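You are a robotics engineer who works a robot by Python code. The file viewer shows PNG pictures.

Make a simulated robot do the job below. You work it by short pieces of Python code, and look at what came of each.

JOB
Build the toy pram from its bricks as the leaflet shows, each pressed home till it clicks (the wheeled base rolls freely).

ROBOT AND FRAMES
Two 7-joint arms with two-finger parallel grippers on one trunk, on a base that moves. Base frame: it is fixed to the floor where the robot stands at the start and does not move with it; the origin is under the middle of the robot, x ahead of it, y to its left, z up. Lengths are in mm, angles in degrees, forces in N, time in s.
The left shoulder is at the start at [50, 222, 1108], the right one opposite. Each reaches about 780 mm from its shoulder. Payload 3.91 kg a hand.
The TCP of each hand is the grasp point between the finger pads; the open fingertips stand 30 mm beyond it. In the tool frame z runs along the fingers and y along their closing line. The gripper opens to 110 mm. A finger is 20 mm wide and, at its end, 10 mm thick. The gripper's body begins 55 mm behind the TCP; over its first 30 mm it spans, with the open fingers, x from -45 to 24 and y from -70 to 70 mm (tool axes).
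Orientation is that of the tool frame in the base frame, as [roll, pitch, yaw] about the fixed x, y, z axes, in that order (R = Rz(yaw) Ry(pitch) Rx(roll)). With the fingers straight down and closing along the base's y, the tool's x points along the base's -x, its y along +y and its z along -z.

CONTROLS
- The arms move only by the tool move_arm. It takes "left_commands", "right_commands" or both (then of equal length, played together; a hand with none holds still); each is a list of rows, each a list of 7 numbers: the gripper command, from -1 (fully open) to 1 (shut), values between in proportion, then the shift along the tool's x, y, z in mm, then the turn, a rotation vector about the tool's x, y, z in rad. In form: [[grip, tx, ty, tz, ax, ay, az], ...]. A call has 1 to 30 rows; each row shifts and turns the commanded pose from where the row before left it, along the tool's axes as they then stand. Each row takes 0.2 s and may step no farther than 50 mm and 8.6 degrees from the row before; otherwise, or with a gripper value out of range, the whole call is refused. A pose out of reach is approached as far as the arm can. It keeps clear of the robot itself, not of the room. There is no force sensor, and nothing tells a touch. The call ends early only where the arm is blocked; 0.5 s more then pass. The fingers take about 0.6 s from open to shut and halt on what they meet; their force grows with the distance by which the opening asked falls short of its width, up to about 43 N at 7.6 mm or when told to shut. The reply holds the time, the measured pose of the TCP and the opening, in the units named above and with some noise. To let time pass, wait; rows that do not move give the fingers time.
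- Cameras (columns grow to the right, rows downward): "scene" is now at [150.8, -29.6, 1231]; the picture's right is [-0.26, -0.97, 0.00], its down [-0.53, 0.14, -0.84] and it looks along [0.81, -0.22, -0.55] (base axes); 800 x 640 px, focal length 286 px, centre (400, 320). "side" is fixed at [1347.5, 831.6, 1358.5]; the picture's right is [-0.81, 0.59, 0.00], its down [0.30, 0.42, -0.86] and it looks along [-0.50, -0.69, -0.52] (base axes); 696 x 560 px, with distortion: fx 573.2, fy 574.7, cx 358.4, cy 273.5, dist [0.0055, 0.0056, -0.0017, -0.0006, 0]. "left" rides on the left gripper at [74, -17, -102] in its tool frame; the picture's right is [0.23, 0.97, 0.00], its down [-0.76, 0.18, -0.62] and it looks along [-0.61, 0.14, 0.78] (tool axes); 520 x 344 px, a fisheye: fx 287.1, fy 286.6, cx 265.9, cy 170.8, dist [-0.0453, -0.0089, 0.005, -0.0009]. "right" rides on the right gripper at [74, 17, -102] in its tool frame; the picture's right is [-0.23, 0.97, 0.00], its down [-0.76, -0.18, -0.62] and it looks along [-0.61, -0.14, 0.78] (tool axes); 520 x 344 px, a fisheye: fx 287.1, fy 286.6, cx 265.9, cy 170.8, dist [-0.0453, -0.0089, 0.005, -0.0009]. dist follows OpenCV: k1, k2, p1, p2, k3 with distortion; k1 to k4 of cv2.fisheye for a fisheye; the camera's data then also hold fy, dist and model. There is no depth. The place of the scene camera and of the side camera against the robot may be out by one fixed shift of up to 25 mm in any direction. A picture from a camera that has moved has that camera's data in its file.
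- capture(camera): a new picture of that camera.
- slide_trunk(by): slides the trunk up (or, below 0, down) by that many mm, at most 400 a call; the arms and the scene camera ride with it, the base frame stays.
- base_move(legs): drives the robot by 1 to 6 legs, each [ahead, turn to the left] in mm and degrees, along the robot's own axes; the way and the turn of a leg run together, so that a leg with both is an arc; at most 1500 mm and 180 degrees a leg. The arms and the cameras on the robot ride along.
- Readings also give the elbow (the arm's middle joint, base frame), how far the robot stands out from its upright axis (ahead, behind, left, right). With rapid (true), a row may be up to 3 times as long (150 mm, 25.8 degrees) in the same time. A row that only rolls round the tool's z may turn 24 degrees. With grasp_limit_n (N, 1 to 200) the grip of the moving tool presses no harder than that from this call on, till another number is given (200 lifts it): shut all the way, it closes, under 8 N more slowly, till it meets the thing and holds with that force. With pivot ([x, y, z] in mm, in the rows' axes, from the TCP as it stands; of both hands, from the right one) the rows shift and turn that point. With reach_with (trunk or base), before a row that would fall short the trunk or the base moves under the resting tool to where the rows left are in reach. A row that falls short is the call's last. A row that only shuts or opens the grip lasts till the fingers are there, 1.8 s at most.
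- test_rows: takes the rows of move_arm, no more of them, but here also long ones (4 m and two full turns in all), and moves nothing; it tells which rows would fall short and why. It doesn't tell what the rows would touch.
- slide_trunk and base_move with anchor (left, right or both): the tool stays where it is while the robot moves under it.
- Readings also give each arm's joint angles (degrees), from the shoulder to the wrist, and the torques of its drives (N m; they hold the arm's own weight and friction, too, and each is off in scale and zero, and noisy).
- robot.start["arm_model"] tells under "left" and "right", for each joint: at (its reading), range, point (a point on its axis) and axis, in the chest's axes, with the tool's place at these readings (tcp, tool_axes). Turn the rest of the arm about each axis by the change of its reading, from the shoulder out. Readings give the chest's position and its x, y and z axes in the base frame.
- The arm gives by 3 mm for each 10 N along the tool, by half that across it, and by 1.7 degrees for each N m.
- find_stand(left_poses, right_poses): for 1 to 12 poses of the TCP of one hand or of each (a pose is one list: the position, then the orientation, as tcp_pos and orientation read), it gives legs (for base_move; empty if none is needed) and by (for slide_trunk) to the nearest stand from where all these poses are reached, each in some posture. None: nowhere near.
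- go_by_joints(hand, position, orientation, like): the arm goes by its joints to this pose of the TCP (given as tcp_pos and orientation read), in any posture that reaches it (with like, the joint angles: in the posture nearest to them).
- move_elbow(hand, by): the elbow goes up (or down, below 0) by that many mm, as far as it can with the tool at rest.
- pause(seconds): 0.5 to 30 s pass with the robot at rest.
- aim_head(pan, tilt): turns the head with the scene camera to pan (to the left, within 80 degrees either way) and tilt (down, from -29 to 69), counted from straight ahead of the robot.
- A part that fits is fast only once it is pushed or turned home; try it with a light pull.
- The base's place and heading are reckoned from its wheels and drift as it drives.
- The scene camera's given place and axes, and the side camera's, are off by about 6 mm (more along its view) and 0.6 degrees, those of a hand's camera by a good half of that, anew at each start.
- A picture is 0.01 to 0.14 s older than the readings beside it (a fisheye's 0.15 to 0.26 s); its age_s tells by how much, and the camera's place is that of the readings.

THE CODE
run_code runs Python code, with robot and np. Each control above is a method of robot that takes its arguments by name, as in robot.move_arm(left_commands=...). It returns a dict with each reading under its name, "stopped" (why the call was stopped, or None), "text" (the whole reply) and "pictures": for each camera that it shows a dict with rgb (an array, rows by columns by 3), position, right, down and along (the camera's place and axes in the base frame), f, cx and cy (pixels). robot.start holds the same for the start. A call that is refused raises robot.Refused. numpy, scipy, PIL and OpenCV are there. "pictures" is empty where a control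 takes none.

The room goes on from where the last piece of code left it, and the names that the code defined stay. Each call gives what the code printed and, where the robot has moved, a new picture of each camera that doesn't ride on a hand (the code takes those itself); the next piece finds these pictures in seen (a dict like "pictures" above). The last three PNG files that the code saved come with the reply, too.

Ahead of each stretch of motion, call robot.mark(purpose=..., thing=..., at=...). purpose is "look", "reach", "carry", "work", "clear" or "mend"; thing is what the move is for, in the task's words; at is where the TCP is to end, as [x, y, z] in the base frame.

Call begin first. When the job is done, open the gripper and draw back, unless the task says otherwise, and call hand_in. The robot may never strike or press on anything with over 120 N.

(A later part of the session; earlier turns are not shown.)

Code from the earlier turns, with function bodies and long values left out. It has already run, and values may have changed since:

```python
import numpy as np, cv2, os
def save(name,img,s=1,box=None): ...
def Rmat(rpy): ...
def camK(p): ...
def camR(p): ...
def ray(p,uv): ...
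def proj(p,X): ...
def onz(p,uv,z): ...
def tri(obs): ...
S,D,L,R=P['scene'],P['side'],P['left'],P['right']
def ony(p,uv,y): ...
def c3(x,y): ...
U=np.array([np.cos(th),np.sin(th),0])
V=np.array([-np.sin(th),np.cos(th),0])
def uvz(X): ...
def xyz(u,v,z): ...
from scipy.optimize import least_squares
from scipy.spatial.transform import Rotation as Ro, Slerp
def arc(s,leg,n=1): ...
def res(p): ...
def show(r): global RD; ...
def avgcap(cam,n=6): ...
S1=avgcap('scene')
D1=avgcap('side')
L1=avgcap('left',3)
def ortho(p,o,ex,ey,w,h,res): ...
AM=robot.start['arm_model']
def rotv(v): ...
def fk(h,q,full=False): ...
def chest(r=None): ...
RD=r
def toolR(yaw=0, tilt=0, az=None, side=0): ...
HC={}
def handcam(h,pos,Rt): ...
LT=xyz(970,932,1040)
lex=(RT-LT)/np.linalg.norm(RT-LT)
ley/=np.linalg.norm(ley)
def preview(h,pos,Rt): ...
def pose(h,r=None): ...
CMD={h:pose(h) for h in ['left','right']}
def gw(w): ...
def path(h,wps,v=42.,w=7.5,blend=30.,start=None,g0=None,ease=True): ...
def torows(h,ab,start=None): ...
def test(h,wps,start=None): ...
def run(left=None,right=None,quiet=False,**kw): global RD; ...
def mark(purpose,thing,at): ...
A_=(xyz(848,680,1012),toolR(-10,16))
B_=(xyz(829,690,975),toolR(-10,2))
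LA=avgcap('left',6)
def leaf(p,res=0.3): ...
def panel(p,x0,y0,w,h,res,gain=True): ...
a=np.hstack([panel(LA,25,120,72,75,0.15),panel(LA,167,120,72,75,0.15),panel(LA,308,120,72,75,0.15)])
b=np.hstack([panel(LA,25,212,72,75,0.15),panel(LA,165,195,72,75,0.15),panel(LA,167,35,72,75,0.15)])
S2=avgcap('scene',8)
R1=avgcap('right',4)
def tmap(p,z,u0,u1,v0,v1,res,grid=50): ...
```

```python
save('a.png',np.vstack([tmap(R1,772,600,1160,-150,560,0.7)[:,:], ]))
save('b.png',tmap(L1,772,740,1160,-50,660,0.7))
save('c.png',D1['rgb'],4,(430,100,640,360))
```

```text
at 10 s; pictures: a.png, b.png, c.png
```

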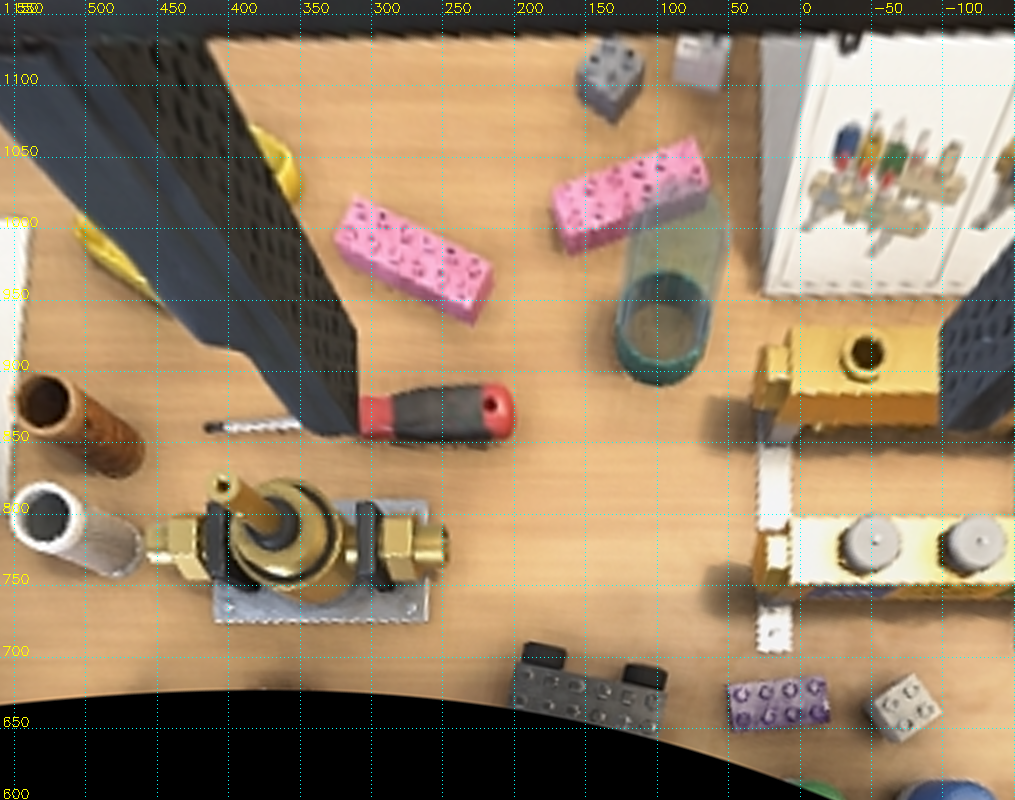

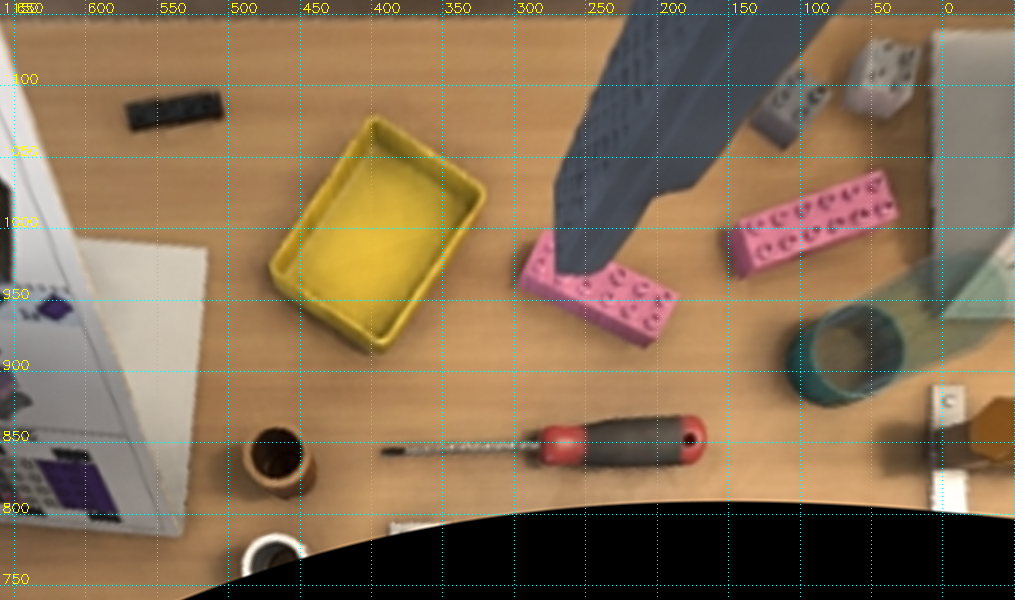

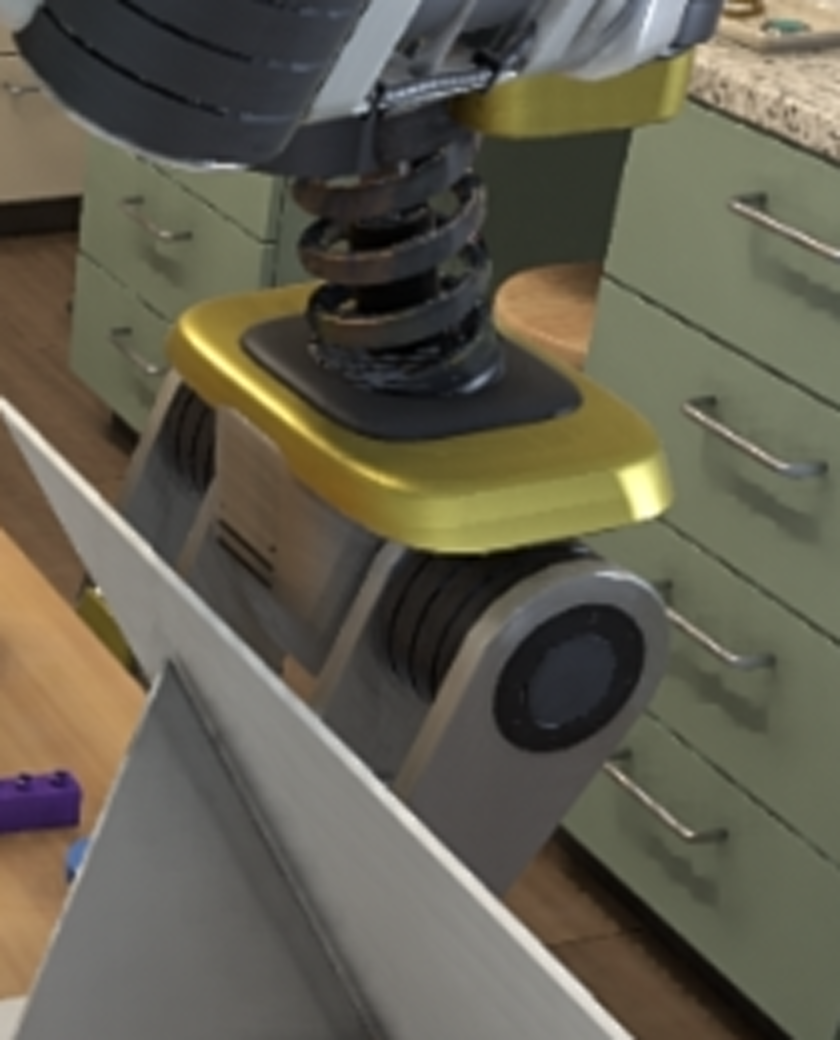

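```python
def o2p(p,v1,xy,u1=1160,res=0.7,z=772): return proj(p,xyz(u1-res*xy[1],v1-res*xy[0],z))[0]
cams={'S':(S2,680),'R':(R1,560),'L':(L1,660),'D':(D1,680)}
F={'hole':dict(S=(692,421),R=(490,404),L=(690,438)),
'tip':dict(S=(406,456),R=(204,427),L=(381,451)),
'*pramplate':dict(S=(240,260),R=(32,222),L=(207,249),D=(254,265)),
'*heatBL':dict(S=(945,319),R=(764,293),L=(943,318),D=(947,334)),
'*pinkB':dict(S=(663,353),R=(473,325),L=(648,346)),
'*vp1':dict(S=(620,638),R=(427,621)),'*vp2':dict(S=(416,640),R=(214,621)),
'screw':dict(S=(958,648),R=(773,633)),
'stem':dict(S=(503,463),R=(222,487),D=(890,681)),
'wcart':dict(S=(287,519),R=(47,516),D=(453,609)),
'bcart':dict(S=(288,414),R=(44,401),L=(277,453)),
'black':dict(S=(208,127),L=(174,110),D=(227,131)),
'*pramBR':dict(S=(217,535),L=(183,535)),
'*dg':dict(S=(795,159),R=(613,124),L=(784,149)),
'*pinkA':dict(S=(752,284),R=(567,256),L=(738,277),D=(756,297)),
'*heatfar':dict(S=(938,44),L=(932,31),D=(943,64)),
'tray1':dict(S=(394,121),L=(373,118),D=(461,159)),
'tray2':dict(S=(497,192),L=(485,190),D=(561,232)),
'pplate':dict(S=(961,714),R=(779,703),D=(968,724)),
'cuptop':dict(S=(905,215),R=(675,228),D=(1195,415)),
'green':dict(S=(1022,806),D=(1137,882)),
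'manif':dict(S=(1100,523),R=(877,541)),'manif2':dict(S=(1080,352),R=(864,354)),
}
OB={n:{c:o2p(cams[c][0],cams[c][1],xy) for c,xy in f.items()} for n,f in F.items()}
OB['pramTR']=dict(S=(338,199),D=(248,204)); OB['waterTR']=dict(S=(214,289),D=(430,200)); OB['pramTL']=dict(S=(154,167),D=(266,438))
def adj(p,x):
    q=dict(p); q['position']=p['position']+x[:3]; M=rotv(np.radians(x[3:6]))@camR(p); q['right'],q['down'],q['along']=M.T; return q
names=list(OB); X0=np.array([tri([(cams[c][0],uv) for c,uv in OB[n].items()])[0] for n in names])
def unp(x):
    sh=x[24:27]; C={}
    for i,c in enumerate('SRLD'):
        d=x[6*i:6*i+6].copy()
        if c in 'SD': d[:3]+=sh
        C[c]=adj(cams[c][0],d)
    return C,x[27],x[28:].reshape(-1,3)
def resf(x):
    C,z,X=unp(x); r=[]
    for n,Xi in zip(names,X):
        for c,uv in OB[n].items(): r+=list((proj(C[c],Xi)[0]-uv)/(2.5 if n=='cuptop' else 0.5))
        if n[0]=='*': r.append((Xi[2]-z-(0 if n in('*pinkB','*dg','*pinkA') else 2))/1.)
    for i,c in enumerate('SRLD'):
        s=(4,0.4) if c in 'SD' else (2,0.25)
        r+=list(x[6*i:6*i+3]/s[0])+list(x[6*i+3:6*i+6]/s[1])
    r+=list(x[24:27]/12)
    return np.array(r)
sol=least_squares(resf,np.r_[np.zeros(27),780,X0.ravel()],loss='soft_l1')
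CC,ZT,XX=unp(sol.x); print('ZT',ZT,'shift',sol.x[24:27],'rms',np.sqrt(np.mean(sol.fun**2)))
for i,c in enumerate('SRLD'): print(c,np.round(sol.x[6*i:6*i+6],2).tolist())
for n,Xi in zip(names,XX): print(n,uvz(Xi))
print('front edge',uvz(onz(CC['S'],[o2p(S2,680,(100,931)),o2p(S2,680,(800,932))],ZT)))
```

```text
ZT 799.3291774104542 shift [ 2.7  0.8 15.4] rms 0.5684482488211189
S [2.81, -0.1, -1.12, 0.25, -0.34, -0.27]
R [-0.9, -0.74, 0.17, -0.04, 0.44, -0.02]
L [0.8, 0.71, -0.45, 0.1, -0.42, -0.09]
D [-2.32, 0.19, 2.51, -0.11, 0.32, 0.27]
hole [843.8 206.9 827.7]
tip [841.4 396.9 801.6]
*pramplate [975.6 510.7 800.7]
*heatBL [929.6  30.2 801.6]
*pinkB [910.4 221.2 799.5]
*vp1 [714.9 251.9 801.3]
*vp2 [714.7 391.1 801.3]
screw [706.   24.1 803.3]
stem [754.3 321.3 926.6]
wcart [763.9 456.8 858.6]
bcart [828.5 456.5 859.6]
black [1067.5  532.2  801.4]
*pramBR [786.9 526.5 801.4]
*dg [1041.5  130.2  799.3]
*pinkA [955.7 160.5 799.6]
*heatfar [1117.    34.   801.3]
tray1 [1047.1  400.7  821.8]
tray2 [999.7 332.1 821.9]
pplate [661.1  21.9 804.8]
cuptop [896.1 104.9 904.7]
green [590.2  13.6 853.7]
manif [737.8  -3.  896.6]
manif2 [840.8  -0.8 885.4]
pramTR [ 935.8  517.1 1063.2]
waterTR [ 697.3  571.4 1063.1]
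pramTL [ 972.9  932.  1060.5]
front edge [[516.9 608.6 799.3]
 [514.1 130.3 799.3]]
at 10 s; pictures: none, as the robot has not moved
```

```python
ZT=800.
save('a.png',tmap(CC['S'],ZT+18,500,1140,-250,620,0.6))
Dc=CC['D']; rc=np.array([443.9,125.0,0]); hd=np.radians(-19.0)
def torob(X): d=X-rc; return np.array([d[0]*np.cos(hd)+d[1]*np.sin(hd),-d[0]*np.sin(hd)+d[1]*np.cos(hd),X[2]])
def c4(x,y): return (430+x/4,100+y/4)
drift=np.zeros(3)
for n,a,b in [('hip outer',c3(765,610),c4(570,678)),('spine base',c3(612,465),c4(405,355)),('plate R front',c3(445,470),c4(172,345)),('plate L rear',c3(786,520),c4(672,495)),('vent',c3(535,590),c4(246,552)),('cover R top',c3(378,618),c4(88,590))]:
    D0=dict(Dc); 
    # express 2nd view in robot frame at start trunk height
    D2=dict(Dc); Rz=rotv([0,0,-hd]); D2['position']=Rz@(Dc['position']-rc)-[0,0,81]
    for k in ['right','down','along']: D2[k]=Rz@Dc[k]
    X,e=tri([(D0,a),(D2,b)]); print(n,X,np.round(e,1))
for n,uv,ys in [('thigh edge',c4(400,790),(170,190)),('thigh edge2',c4(470,640),(170,190)),('plate L front',c4(420,545),(130,150))]:
    for y in ys:
        print(n,ony(D2,uv,y))
```

```text
hip outer [ -8.7 211.1 785.4] [16.9 16.9]
spine base [-13.2  42.  866.6] [10.1 10.1]
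plate R front [ 50.1 -78.7 836.3] [14.2 14.2]
plate L rear [-79.4 170.3 841.1] [10.6 10.6]
vent [ 61.2  41.9 768.5] [10.4 10.4]
cover R top [  74.5 -102.9  683.5] [18.7 18.7]
thigh edge [ 36. 170. 687.]
thigh edge [ 51. 190. 703.]
thigh edge2 [ 13. 170. 767.]
thigh edge2 [ 28. 190. 780.]
plate L front [ 21. 130. 798.]
plate L front [ 35. 150. 810.]
at 10 s; pictures: a.png
```

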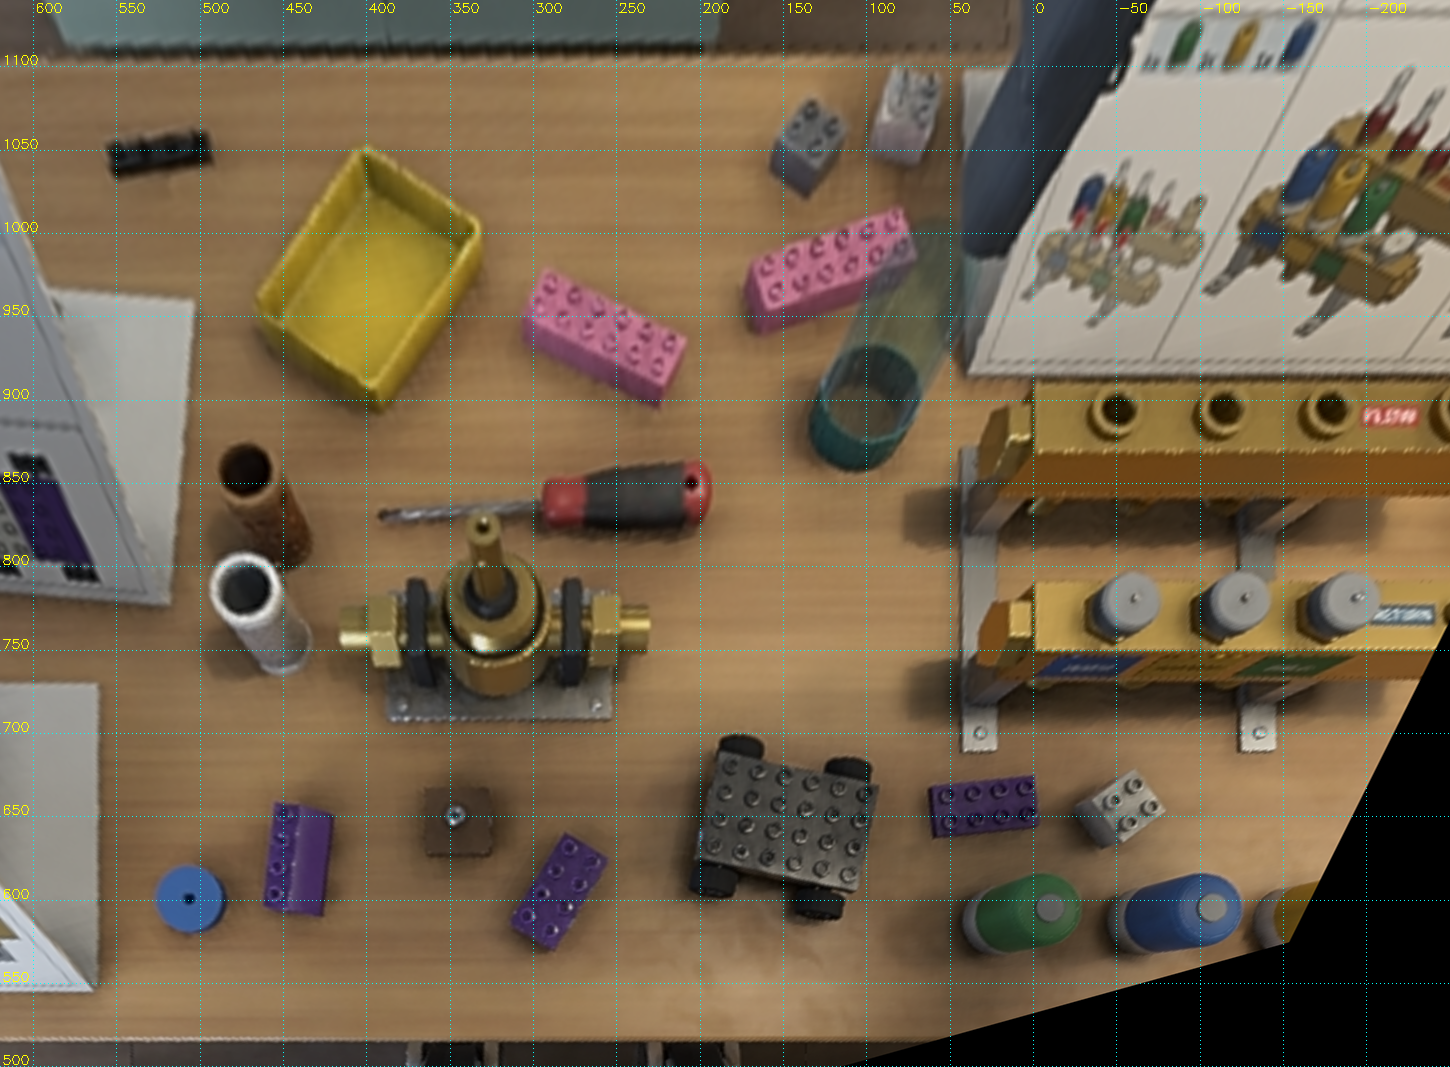

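```python
save('a.png',D['rgb'],6,(480,130,680,360))
save('b.png',S2['rgb'],5,(260,520,540,640))
```

```text
at 10 s; pictures: a.png, b.png
```

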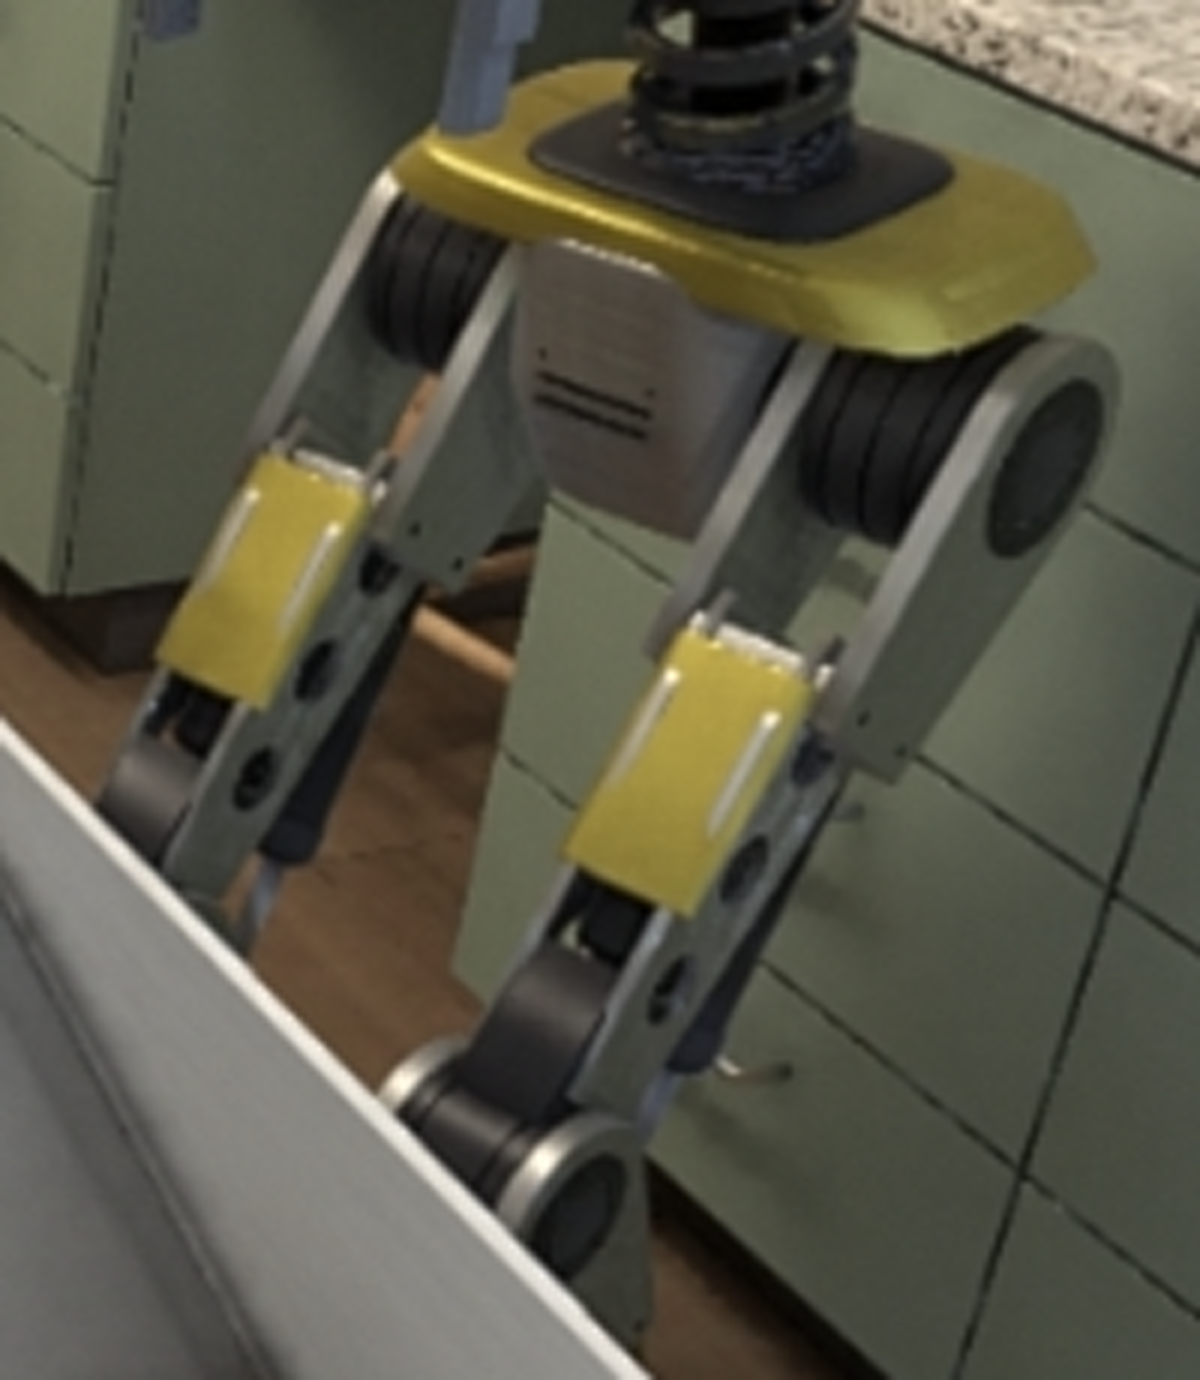

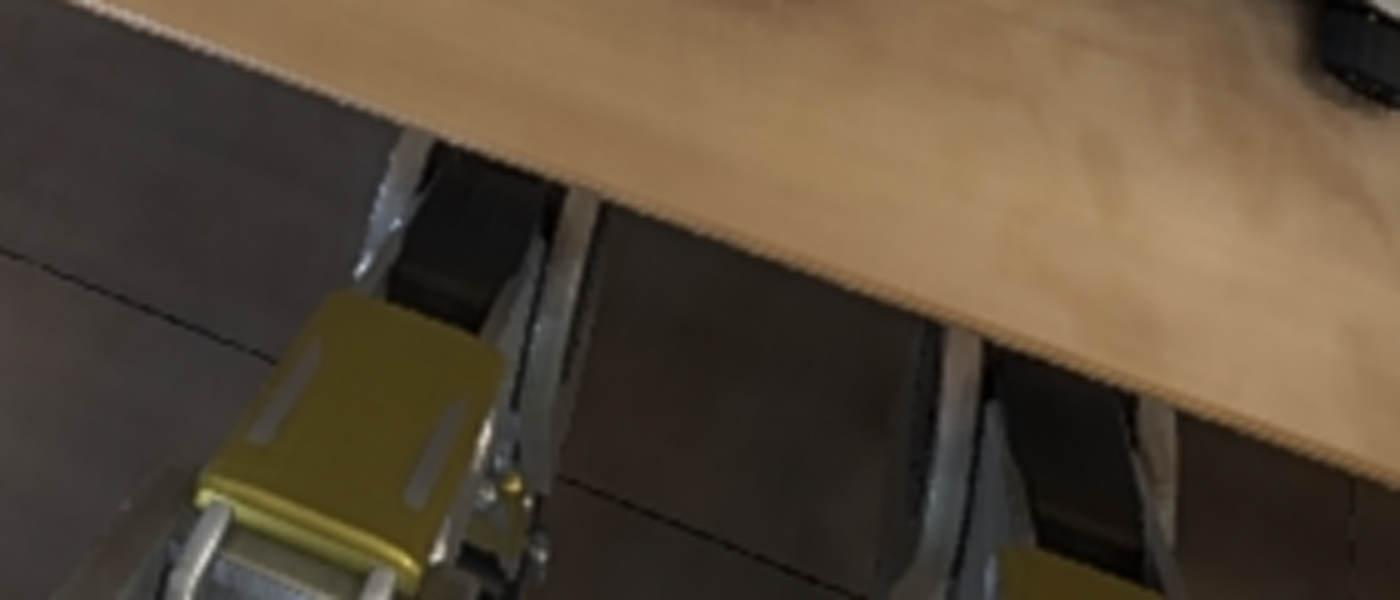

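```python
def mir(p,y0=0):
    q=dict(p); M=np.diag([1.,-1,1]); q['position']=M@(p['position']-[0,y0,0])+[0,y0,0]
    for k in ['right','down','along']: q[k]=M@p[k]
    return q
c6=lambda x,y:(480+(x+.5)/6-.5,130+(y+.5)/6-.5)
Dm=mir(Dc,0.)
for n,a,b in [('cover top outer',(808,680),(258,455)),('cover top inner',(682,630),(368,492)),('cover bot outer',(690,916),(155,660)),('cover bot inner',(563,853),(262,708)),('plate lower end outer',(838,755),(245,465)),('plate inner',(645,650),(385,545)),('hip plate top front',(1005,375),(378,180)),('vent',(648,436),(535,400))]:
    X,e=tri([(Dc,c6(*a)),(Dm,c6(*b))]); print(n,X,np.round(e,1))
Sr=dict(CC['S']); Sr['position']=Rz@(CC['S']['position']-rc)
for k in ['right','down','along']: Sr[k]=Rz@CC['S'][k]
c5=lambda x,y:(260+(x+.5)/5-.5,520+(y+.5)/5-.5)
for n,uv in [('cover top outer',(197,495)),('cover top inner',(425,580)),('bot outer',(335,290)),('bot inner',(507,350)),('R bot inner',(1003,547)),('plate end',(175,470))]:
    print(n,[onz(Sr,c5(*uv),z)[0] for z in (620,680,740)])
```

```text
cover top outer [ 34.5 150.9 679.7] [2. 2.]
cover top inner [ 31.4  87.5 679.7] [0.9 0.9]
cover bot outer [ 86.8 153.4 580.3] [1.6 1.6]
cover bot inner [ 85.4  86.7 580.8] [0.7 0.7]
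plate lower end outer [ 23.6 169.  656.2] [6.6 6.6]
plate inner [ 31.5  71.7 660.5] [1.7 1.7]
hip plate top front [-39.  161.9 804.6] [4.1 4.1]
vent [ -2.3  29.7 741.6] [1.6 1.6]
cover top outer [array([ 31.6, 171.2, 620. ]), array([ 41.5, 158.3, 680. ]), array([ 51.3, 145.3, 740. ])]
cover top inner [array([ 33.4,  91.5, 620. ]), array([ 43.1,  85.7, 680. ]), array([ 52.8,  79.8, 740. ])]
bot outer [array([ 89.6, 148.3, 620. ]), array([ 94.3, 137.4, 680. ]), array([ 99. , 126.5, 740. ])]
bot inner [array([ 90.8,  84.6, 620. ]), array([ 95.3,  79.4, 680. ]), array([ 99.9,  74.1, 740. ])]
R bot inner [array([ 88.5, -86.2, 620. ]), array([ 93.3, -76.2, 680. ]), array([ 98.1, -66.3, 740. ])]
plate end [array([ 34.9, 181. , 620. ]), array([ 44.5, 167.2, 680. ]), array([ 54. , 153.4, 740. ])]
at 10 s; pictures: none, as the robot has not moved
```

```python
def tipP(u,v,z,Rt,back=0.): return xyz(u,v,z)-Rt[:,2]*(30+back)   # TCP for a fingertip centre at u,v,z
Rg=toolR(38,10)
pre=(tipP(658,-57,808,Rg,62),Rg,gw(52))
Lw=[(xyz(835,630,1105),toolR(-10,10)),(xyz(760,470,1110),toolR(-15,3)),(xyz(635,355,1075),toolR(-20,0))]
Rw=[(xyz(655,-40,1020),toolR(30,8),gw(70)),pre]
test('left',Lw); test('right',Rw+[(tipP(658,-57,808,Rg),Rg),(tipP(650,50,900,toolR(60,10)),toolR(60,10)),(tipP(640,168,842,toolR(79,10)),toolR(79,10))])
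print(uvz(pre[0]))
```

```text
every row is in reach
right hand would fall short: row 4 (row 4: joint 4, 7 at its end (1 is at the shoulder); short by 23.0 mm and 3.0 degrees; another posture of the arm reaches the last pose; with reach_with the robot looks for a place from which the rows are in reach)
[645.4 -66.8 898.6]
at 10 s; pictures: scene, side
```

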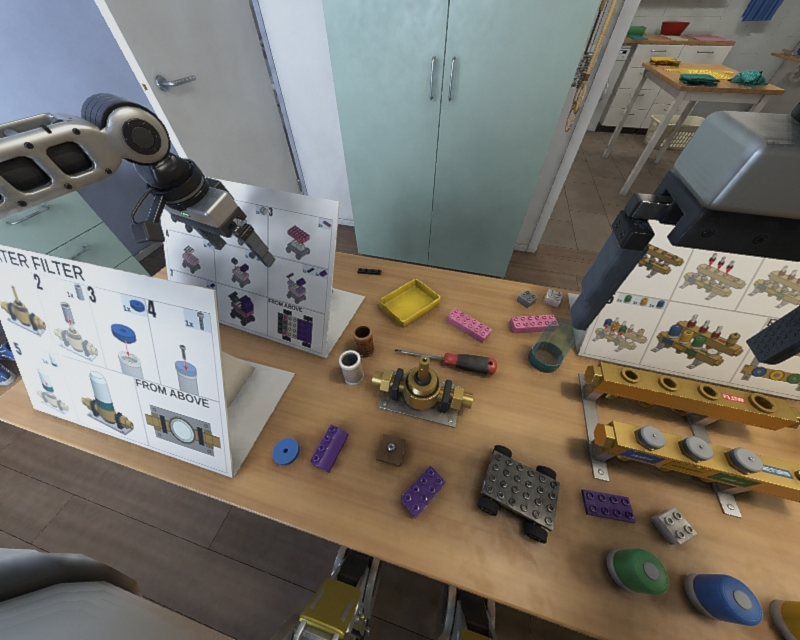

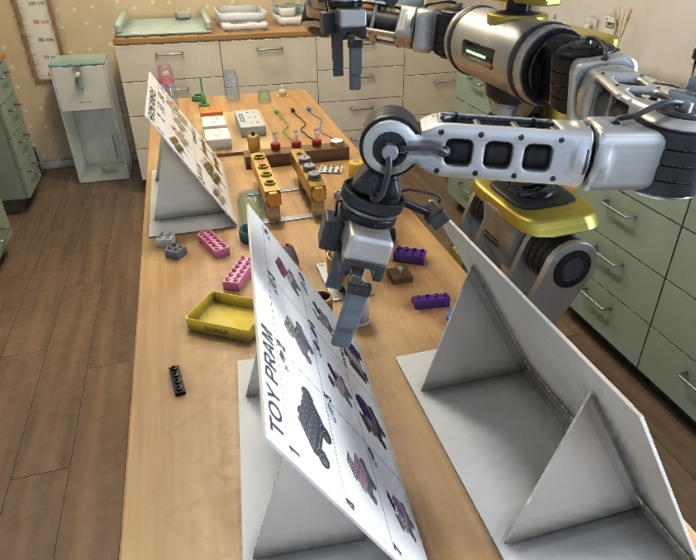

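```python
def ik(h,pos,Rt,q0=None,stand=None,zc=None,elb=-10.):
    if stand is None: C=np.array(RD['chest position']); A=np.array(RD['chest axes']).T
    else: C=xyz(stand[0],stand[1],zc); A=rotv([0,0,np.radians(stand[2]-19.5)])
    if zc is not None: C=np.array([C[0],C[1],zc])
    pc=A.T@(pos-C); Rc=A.T@Rt
    q0=np.array(q0 if q0 is not None else RD[h+'_joint angles'],float)
    def f(q):
        p,Rr,pts,_=fk(h,q,True)
        return np.r_[p-pc,Ro.from_matrix(Rr@Rc.T).as_rotvec()*300,0.02*(pts[3][2]-(0.5*pts[5][2]+elb)),1e-3*(q-q0)]
    s=least_squares(f,q0); q=s.x; pts=fk(h,q,True)[2]
    rg=np.array(AM[h]['range']); bad=[i+1 for i in range(7) if not rg[i,0]<=q[i]<=rg[i,1]]
    return q,np.linalg.norm(s.fun[:6]),bad,uvz(C+pts@A.T)
def chk(n,h,u,v,z,yaw,tilt=0,j7=None,**k):
    Rt=toolR(yaw,tilt); q0=np.array({'right':[80,40,-60,100,-70,90,-40],'left':[80,40,-70,100,90,-90,40]}[h],float)
    if j7 is not None: q0[6]=j7
    q,e,bad,pts=ik(h,tipP(u,v,z,Rt),Rt,q0=q0,**k); print(n,h,q.round(),'err %.1f'%e,'BAD %s'%bad if bad else '','elbow',pts[3].round(),'wrist',pts[5].round())
W0=(377,266,0.5)
for zc in (1188,1120):
    print(zc)
    chk('lg pick','right',658,-57,808,-52,8,stand=W0,zc=zc)
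    chk('lg place','right',640,168,842,-101,8,stand=W0,zc=zc)
    chk('pinkA','right',980,125,808,-160,0,stand=W0,zc=zc)
    chk('pink place','right',650,152,862,-191,0,j7=90,stand=W0,zc=zc)
    chk('dg place','right',648,100,880,79,0,j7=-160,stand=W0,zc=zc)
    chk('dg place','right',648,100,880,79,0,j7=-160,stand=(377,160,0),zc=zc)
    chk('roof','right',637,168,915,-101,0,stand=W0,zc=zc)
    chk('hold','left',634,184,880,-101,35,stand=W0,zc=zc)
    chk('g1','right',1080,78,808,-95,14,stand=(400,271,24),zc=zc)
Lc=CC['L']; pl=handcam('left',np.zeros(3),np.eye(3))
print(onz(pl,[(56,229),(457,277),(83,173),(440,228)],-55), onz(pl,[(165,88),(369,122),(353,156),(165,117)],30))
```

```text
1188
lg pick right [ 181.  106. -214.  132. -132.   80.  -76.] err 0.0 BAD [1, 3] elbow [ 450. -239. 1097.] wrist [ 639.  -33. 1026.]
lg place right [  75.   29. -105.  127. -111.   88.   23.] err 0.0  elbow [ 689.  -82. 1114.] wrist [ 646.  198. 1060.]
pinkA right [  72.    5.  -81.   26. -104.   77.    2.] err 0.0  elbow [ 713.   39. 1098.] wrist [ 980.  125. 1028.]
pink place right [  76.   41. -101.  134. -112.   83.  107.] err 0.0  elbow [ 660. -133. 1125.] wrist [ 650.  152. 1082.]
dg place right [  74.   54.  -96.  139. -111.   85. -172.] err 0.0 BAD [7] elbow [ 613. -185. 1134.] wrist [ 648.  100. 1100.]
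dg place right [  79.   28. -100.  129. -107.   84. -156.] err 0.0  elbow [ 694. -183. 1134.] wrist [ 648.  100. 1100.]
roof right [  82.   37.  -96.  138. -102.   88.   23.] err 0.0  elbow [ 677. -117. 1151.] wrist [ 637.  168. 1135.]
hold left [  76.   23. -104.  121.   68.  -46.    1.] err 0.0  elbow [ 696.  589. 1114.] wrist [ 658.  308. 1060.]
g1 right [  68.   33.  -74.   31. -116.   82.  -62.] err 0.0  elbow [ 817.   51. 1095.] wrist [1085.  131. 1021.]
1120
lg pick right [ 180.  100. -200.  139. -120.   86.  -75.] err 0.0 BAD [1, 3] elbow [ 450. -248. 1063.] wrist [ 639.  -33. 1026.]
lg place right [ 82.  30. -97. 132. -99.  94.  25.] err 0.0  elbow [ 694.  -86. 1080.] wrist [ 646.  198. 1060.]
pinkA right [ 79.  12. -85.  40. -99.  83.   8.] err 0.0  elbow [ 719.    6. 1064.] wrist [ 980.  125. 1028.]
pink place right [ 83.  42. -93. 138. -99.  89. 108.] err 0.0  elbow [ 665. -136. 1091.] wrist [ 650.  152. 1082.]
dg place right [  84.   55.  -89.  142.  -95.   90. -171.] err 0.0  elbow [ 616. -187. 1100.] wrist [ 648.  100. 1100.]
dg place right [  86.   28.  -91.  132.  -95.   90. -155.] err 0.0  elbow [ 698. -184. 1100.] wrist [ 648.  100. 1100.]
roof right [ 89.  37. -85. 139. -87.  93.  24.] err 0.0  elbow [ 680. -117. 1117.] wrist [ 637.  168. 1135.]
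hold left [ 82.  24. -96. 126.  78. -52.   2.] err 0.0  elbow [ 702.  593. 1080.] wrist [ 658.  308. 1060.]
g1 right [  75.   40.  -78.   43. -111.   90.  -58.] err 0.0  elbow [ 821.   21. 1061.] wrist [1085.  131. 1021.]
[[ -5.3 -74.4 -55. ]
 [ -3.3  90.6 -55. ]
 [ 25.9 -53.5 -55. ]
 [ 27.3  50.3 -55. ]] [[ 12.7 -55.7  30. ]
 [ 17.7  54.6  30. ]
 [ -6.2  54.5  30. ]
 [ -4.6 -54.7  30. ]]
at 10 s; pictures: none, as the robot has not moved
```

```python
Rg=toolR(-52,8)
pre=(tipP(658,-57,808,Rg,62),Rg,gw(54))
Rw=[(xyz(668,0,1020),toolR(-35,5),gw(75)),pre]
Rp=toolR(-101,8)
r=test('right',Rw+[(tipP(658,-57,808,Rg),Rg),(tipP(655,-40,890,Rg),Rg),(tipP(650,60,900,toolR(-80,8)),toolR(-80,8)),(tipP(640,168,842,Rp),Rp)])
if 'every row' in r['text']:
    mark('reach','first light grey brick',tipP(658,-57,808,Rg))
    run(left=path('left',Lw),right=path('right',Rw))
    R2=avgcap('right',6); RD2=RD
    save('a.png',R2['rgb'][::-1,::-1].copy(),2.6)
```

```text
every row is in reach
left t 13.6 uvz [ 635.1  354.3 1074. ] err [ 0.1 -0.7 -1. ] rot err [-0.1  0.   0.2] w 110.2 q [97.9, 33.3, -78.1, 135.8, 106.4, -96.3, 83.6] elbow [ 684.2  636.  1226. ]
right t 13.6 uvz [650.8 -43.  898.4] err [ 0.7  3.9 -0.7] rot err [ 0.  -0.2  0.1] w 54.1 q [73.2, 85.1, -100.1, 141.1, -120.1, 77.6, -66.5] elbow [ 475.9 -252.8 1171.1]
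at 14 s; pictures: scene, side, a.png
```

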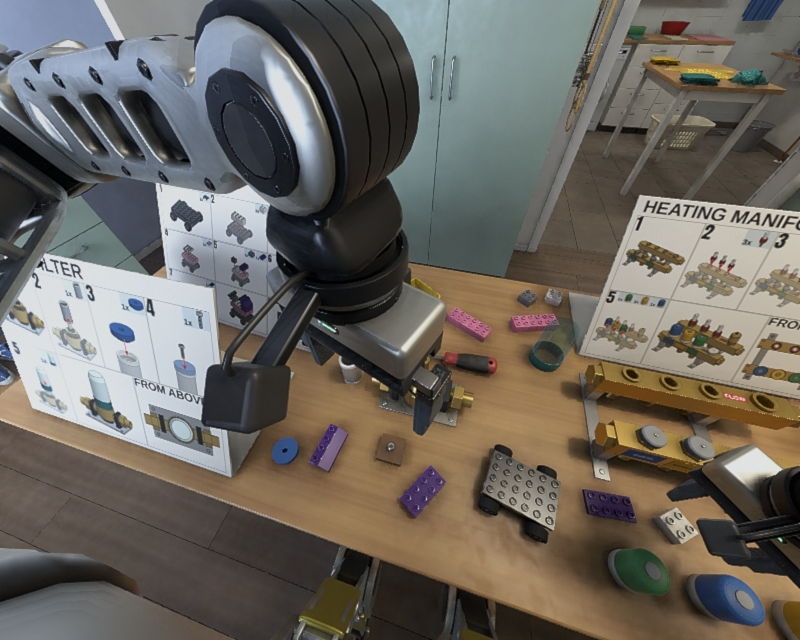

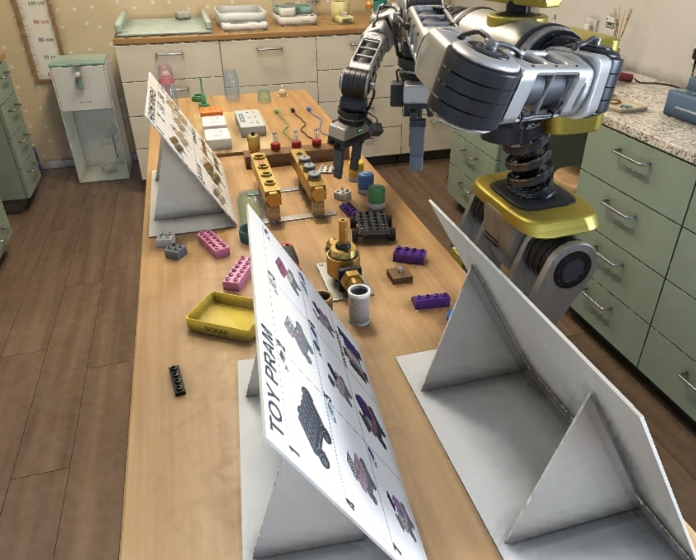

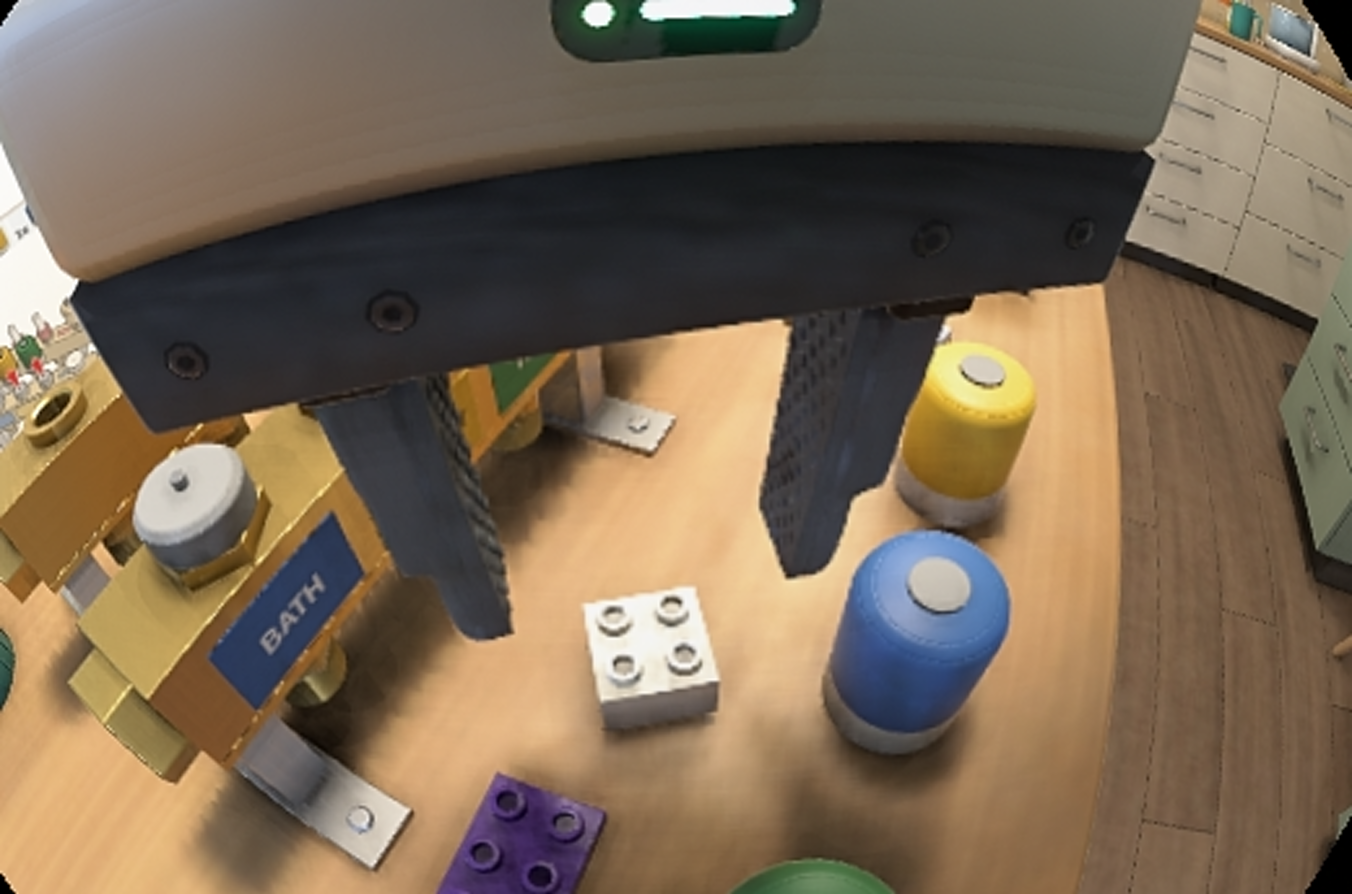

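```python
def campose(h,p):
    M=camR(p); u_,s_,vt=np.linalg.svd(M); Rt=(u_@vt)@HC[h][1].T; return p['position']-Rt@HC[h][0],Rt
for i in range(5):
    q=robot.capture(camera='right')['pictures']['right']; print(q['position'],q['along']*1000,q['age_s'])
pp,RR=campose('right',R2); print(uvz(pp),uvz(pose('right')[0]),uvz(CMD['right'][0]))
pp,RR=campose('left',LA); print(uvz(pp))
print(uvz(np.array(RD['chest position'])),RD['robot x, y, heading'])
R2f=R2['rgb'][::-1,::-1].copy()
save('a.png',R2f,8,(160,190,330,344))
```

```text
[ 586.4 -170.   987.9] [  96.5 -719.7 -687.6] 0.25
[ 586.4 -170.   987.9] [  96.5 -719.7 -687.6] 0.25
[ 586.4 -170.   987.9] [  96.5 -719.7 -687.6] 0.25
[ 586.4 -170.   987.9] [  96.5 -719.7 -687.6] 0.25
[ 586.4 -170.   987.9] [  96.5 -719.7 -687.6] 0.25
[650.9 -44.2 898.1] [650.8 -43.  898.4] [650.1 -46.9 899.1]
[ 849.4  681.9 1012.4]
[ 380.3  263.6 1186.4] [443.9, 125.0, -19.0]
at 14 s; pictures: a.png
```

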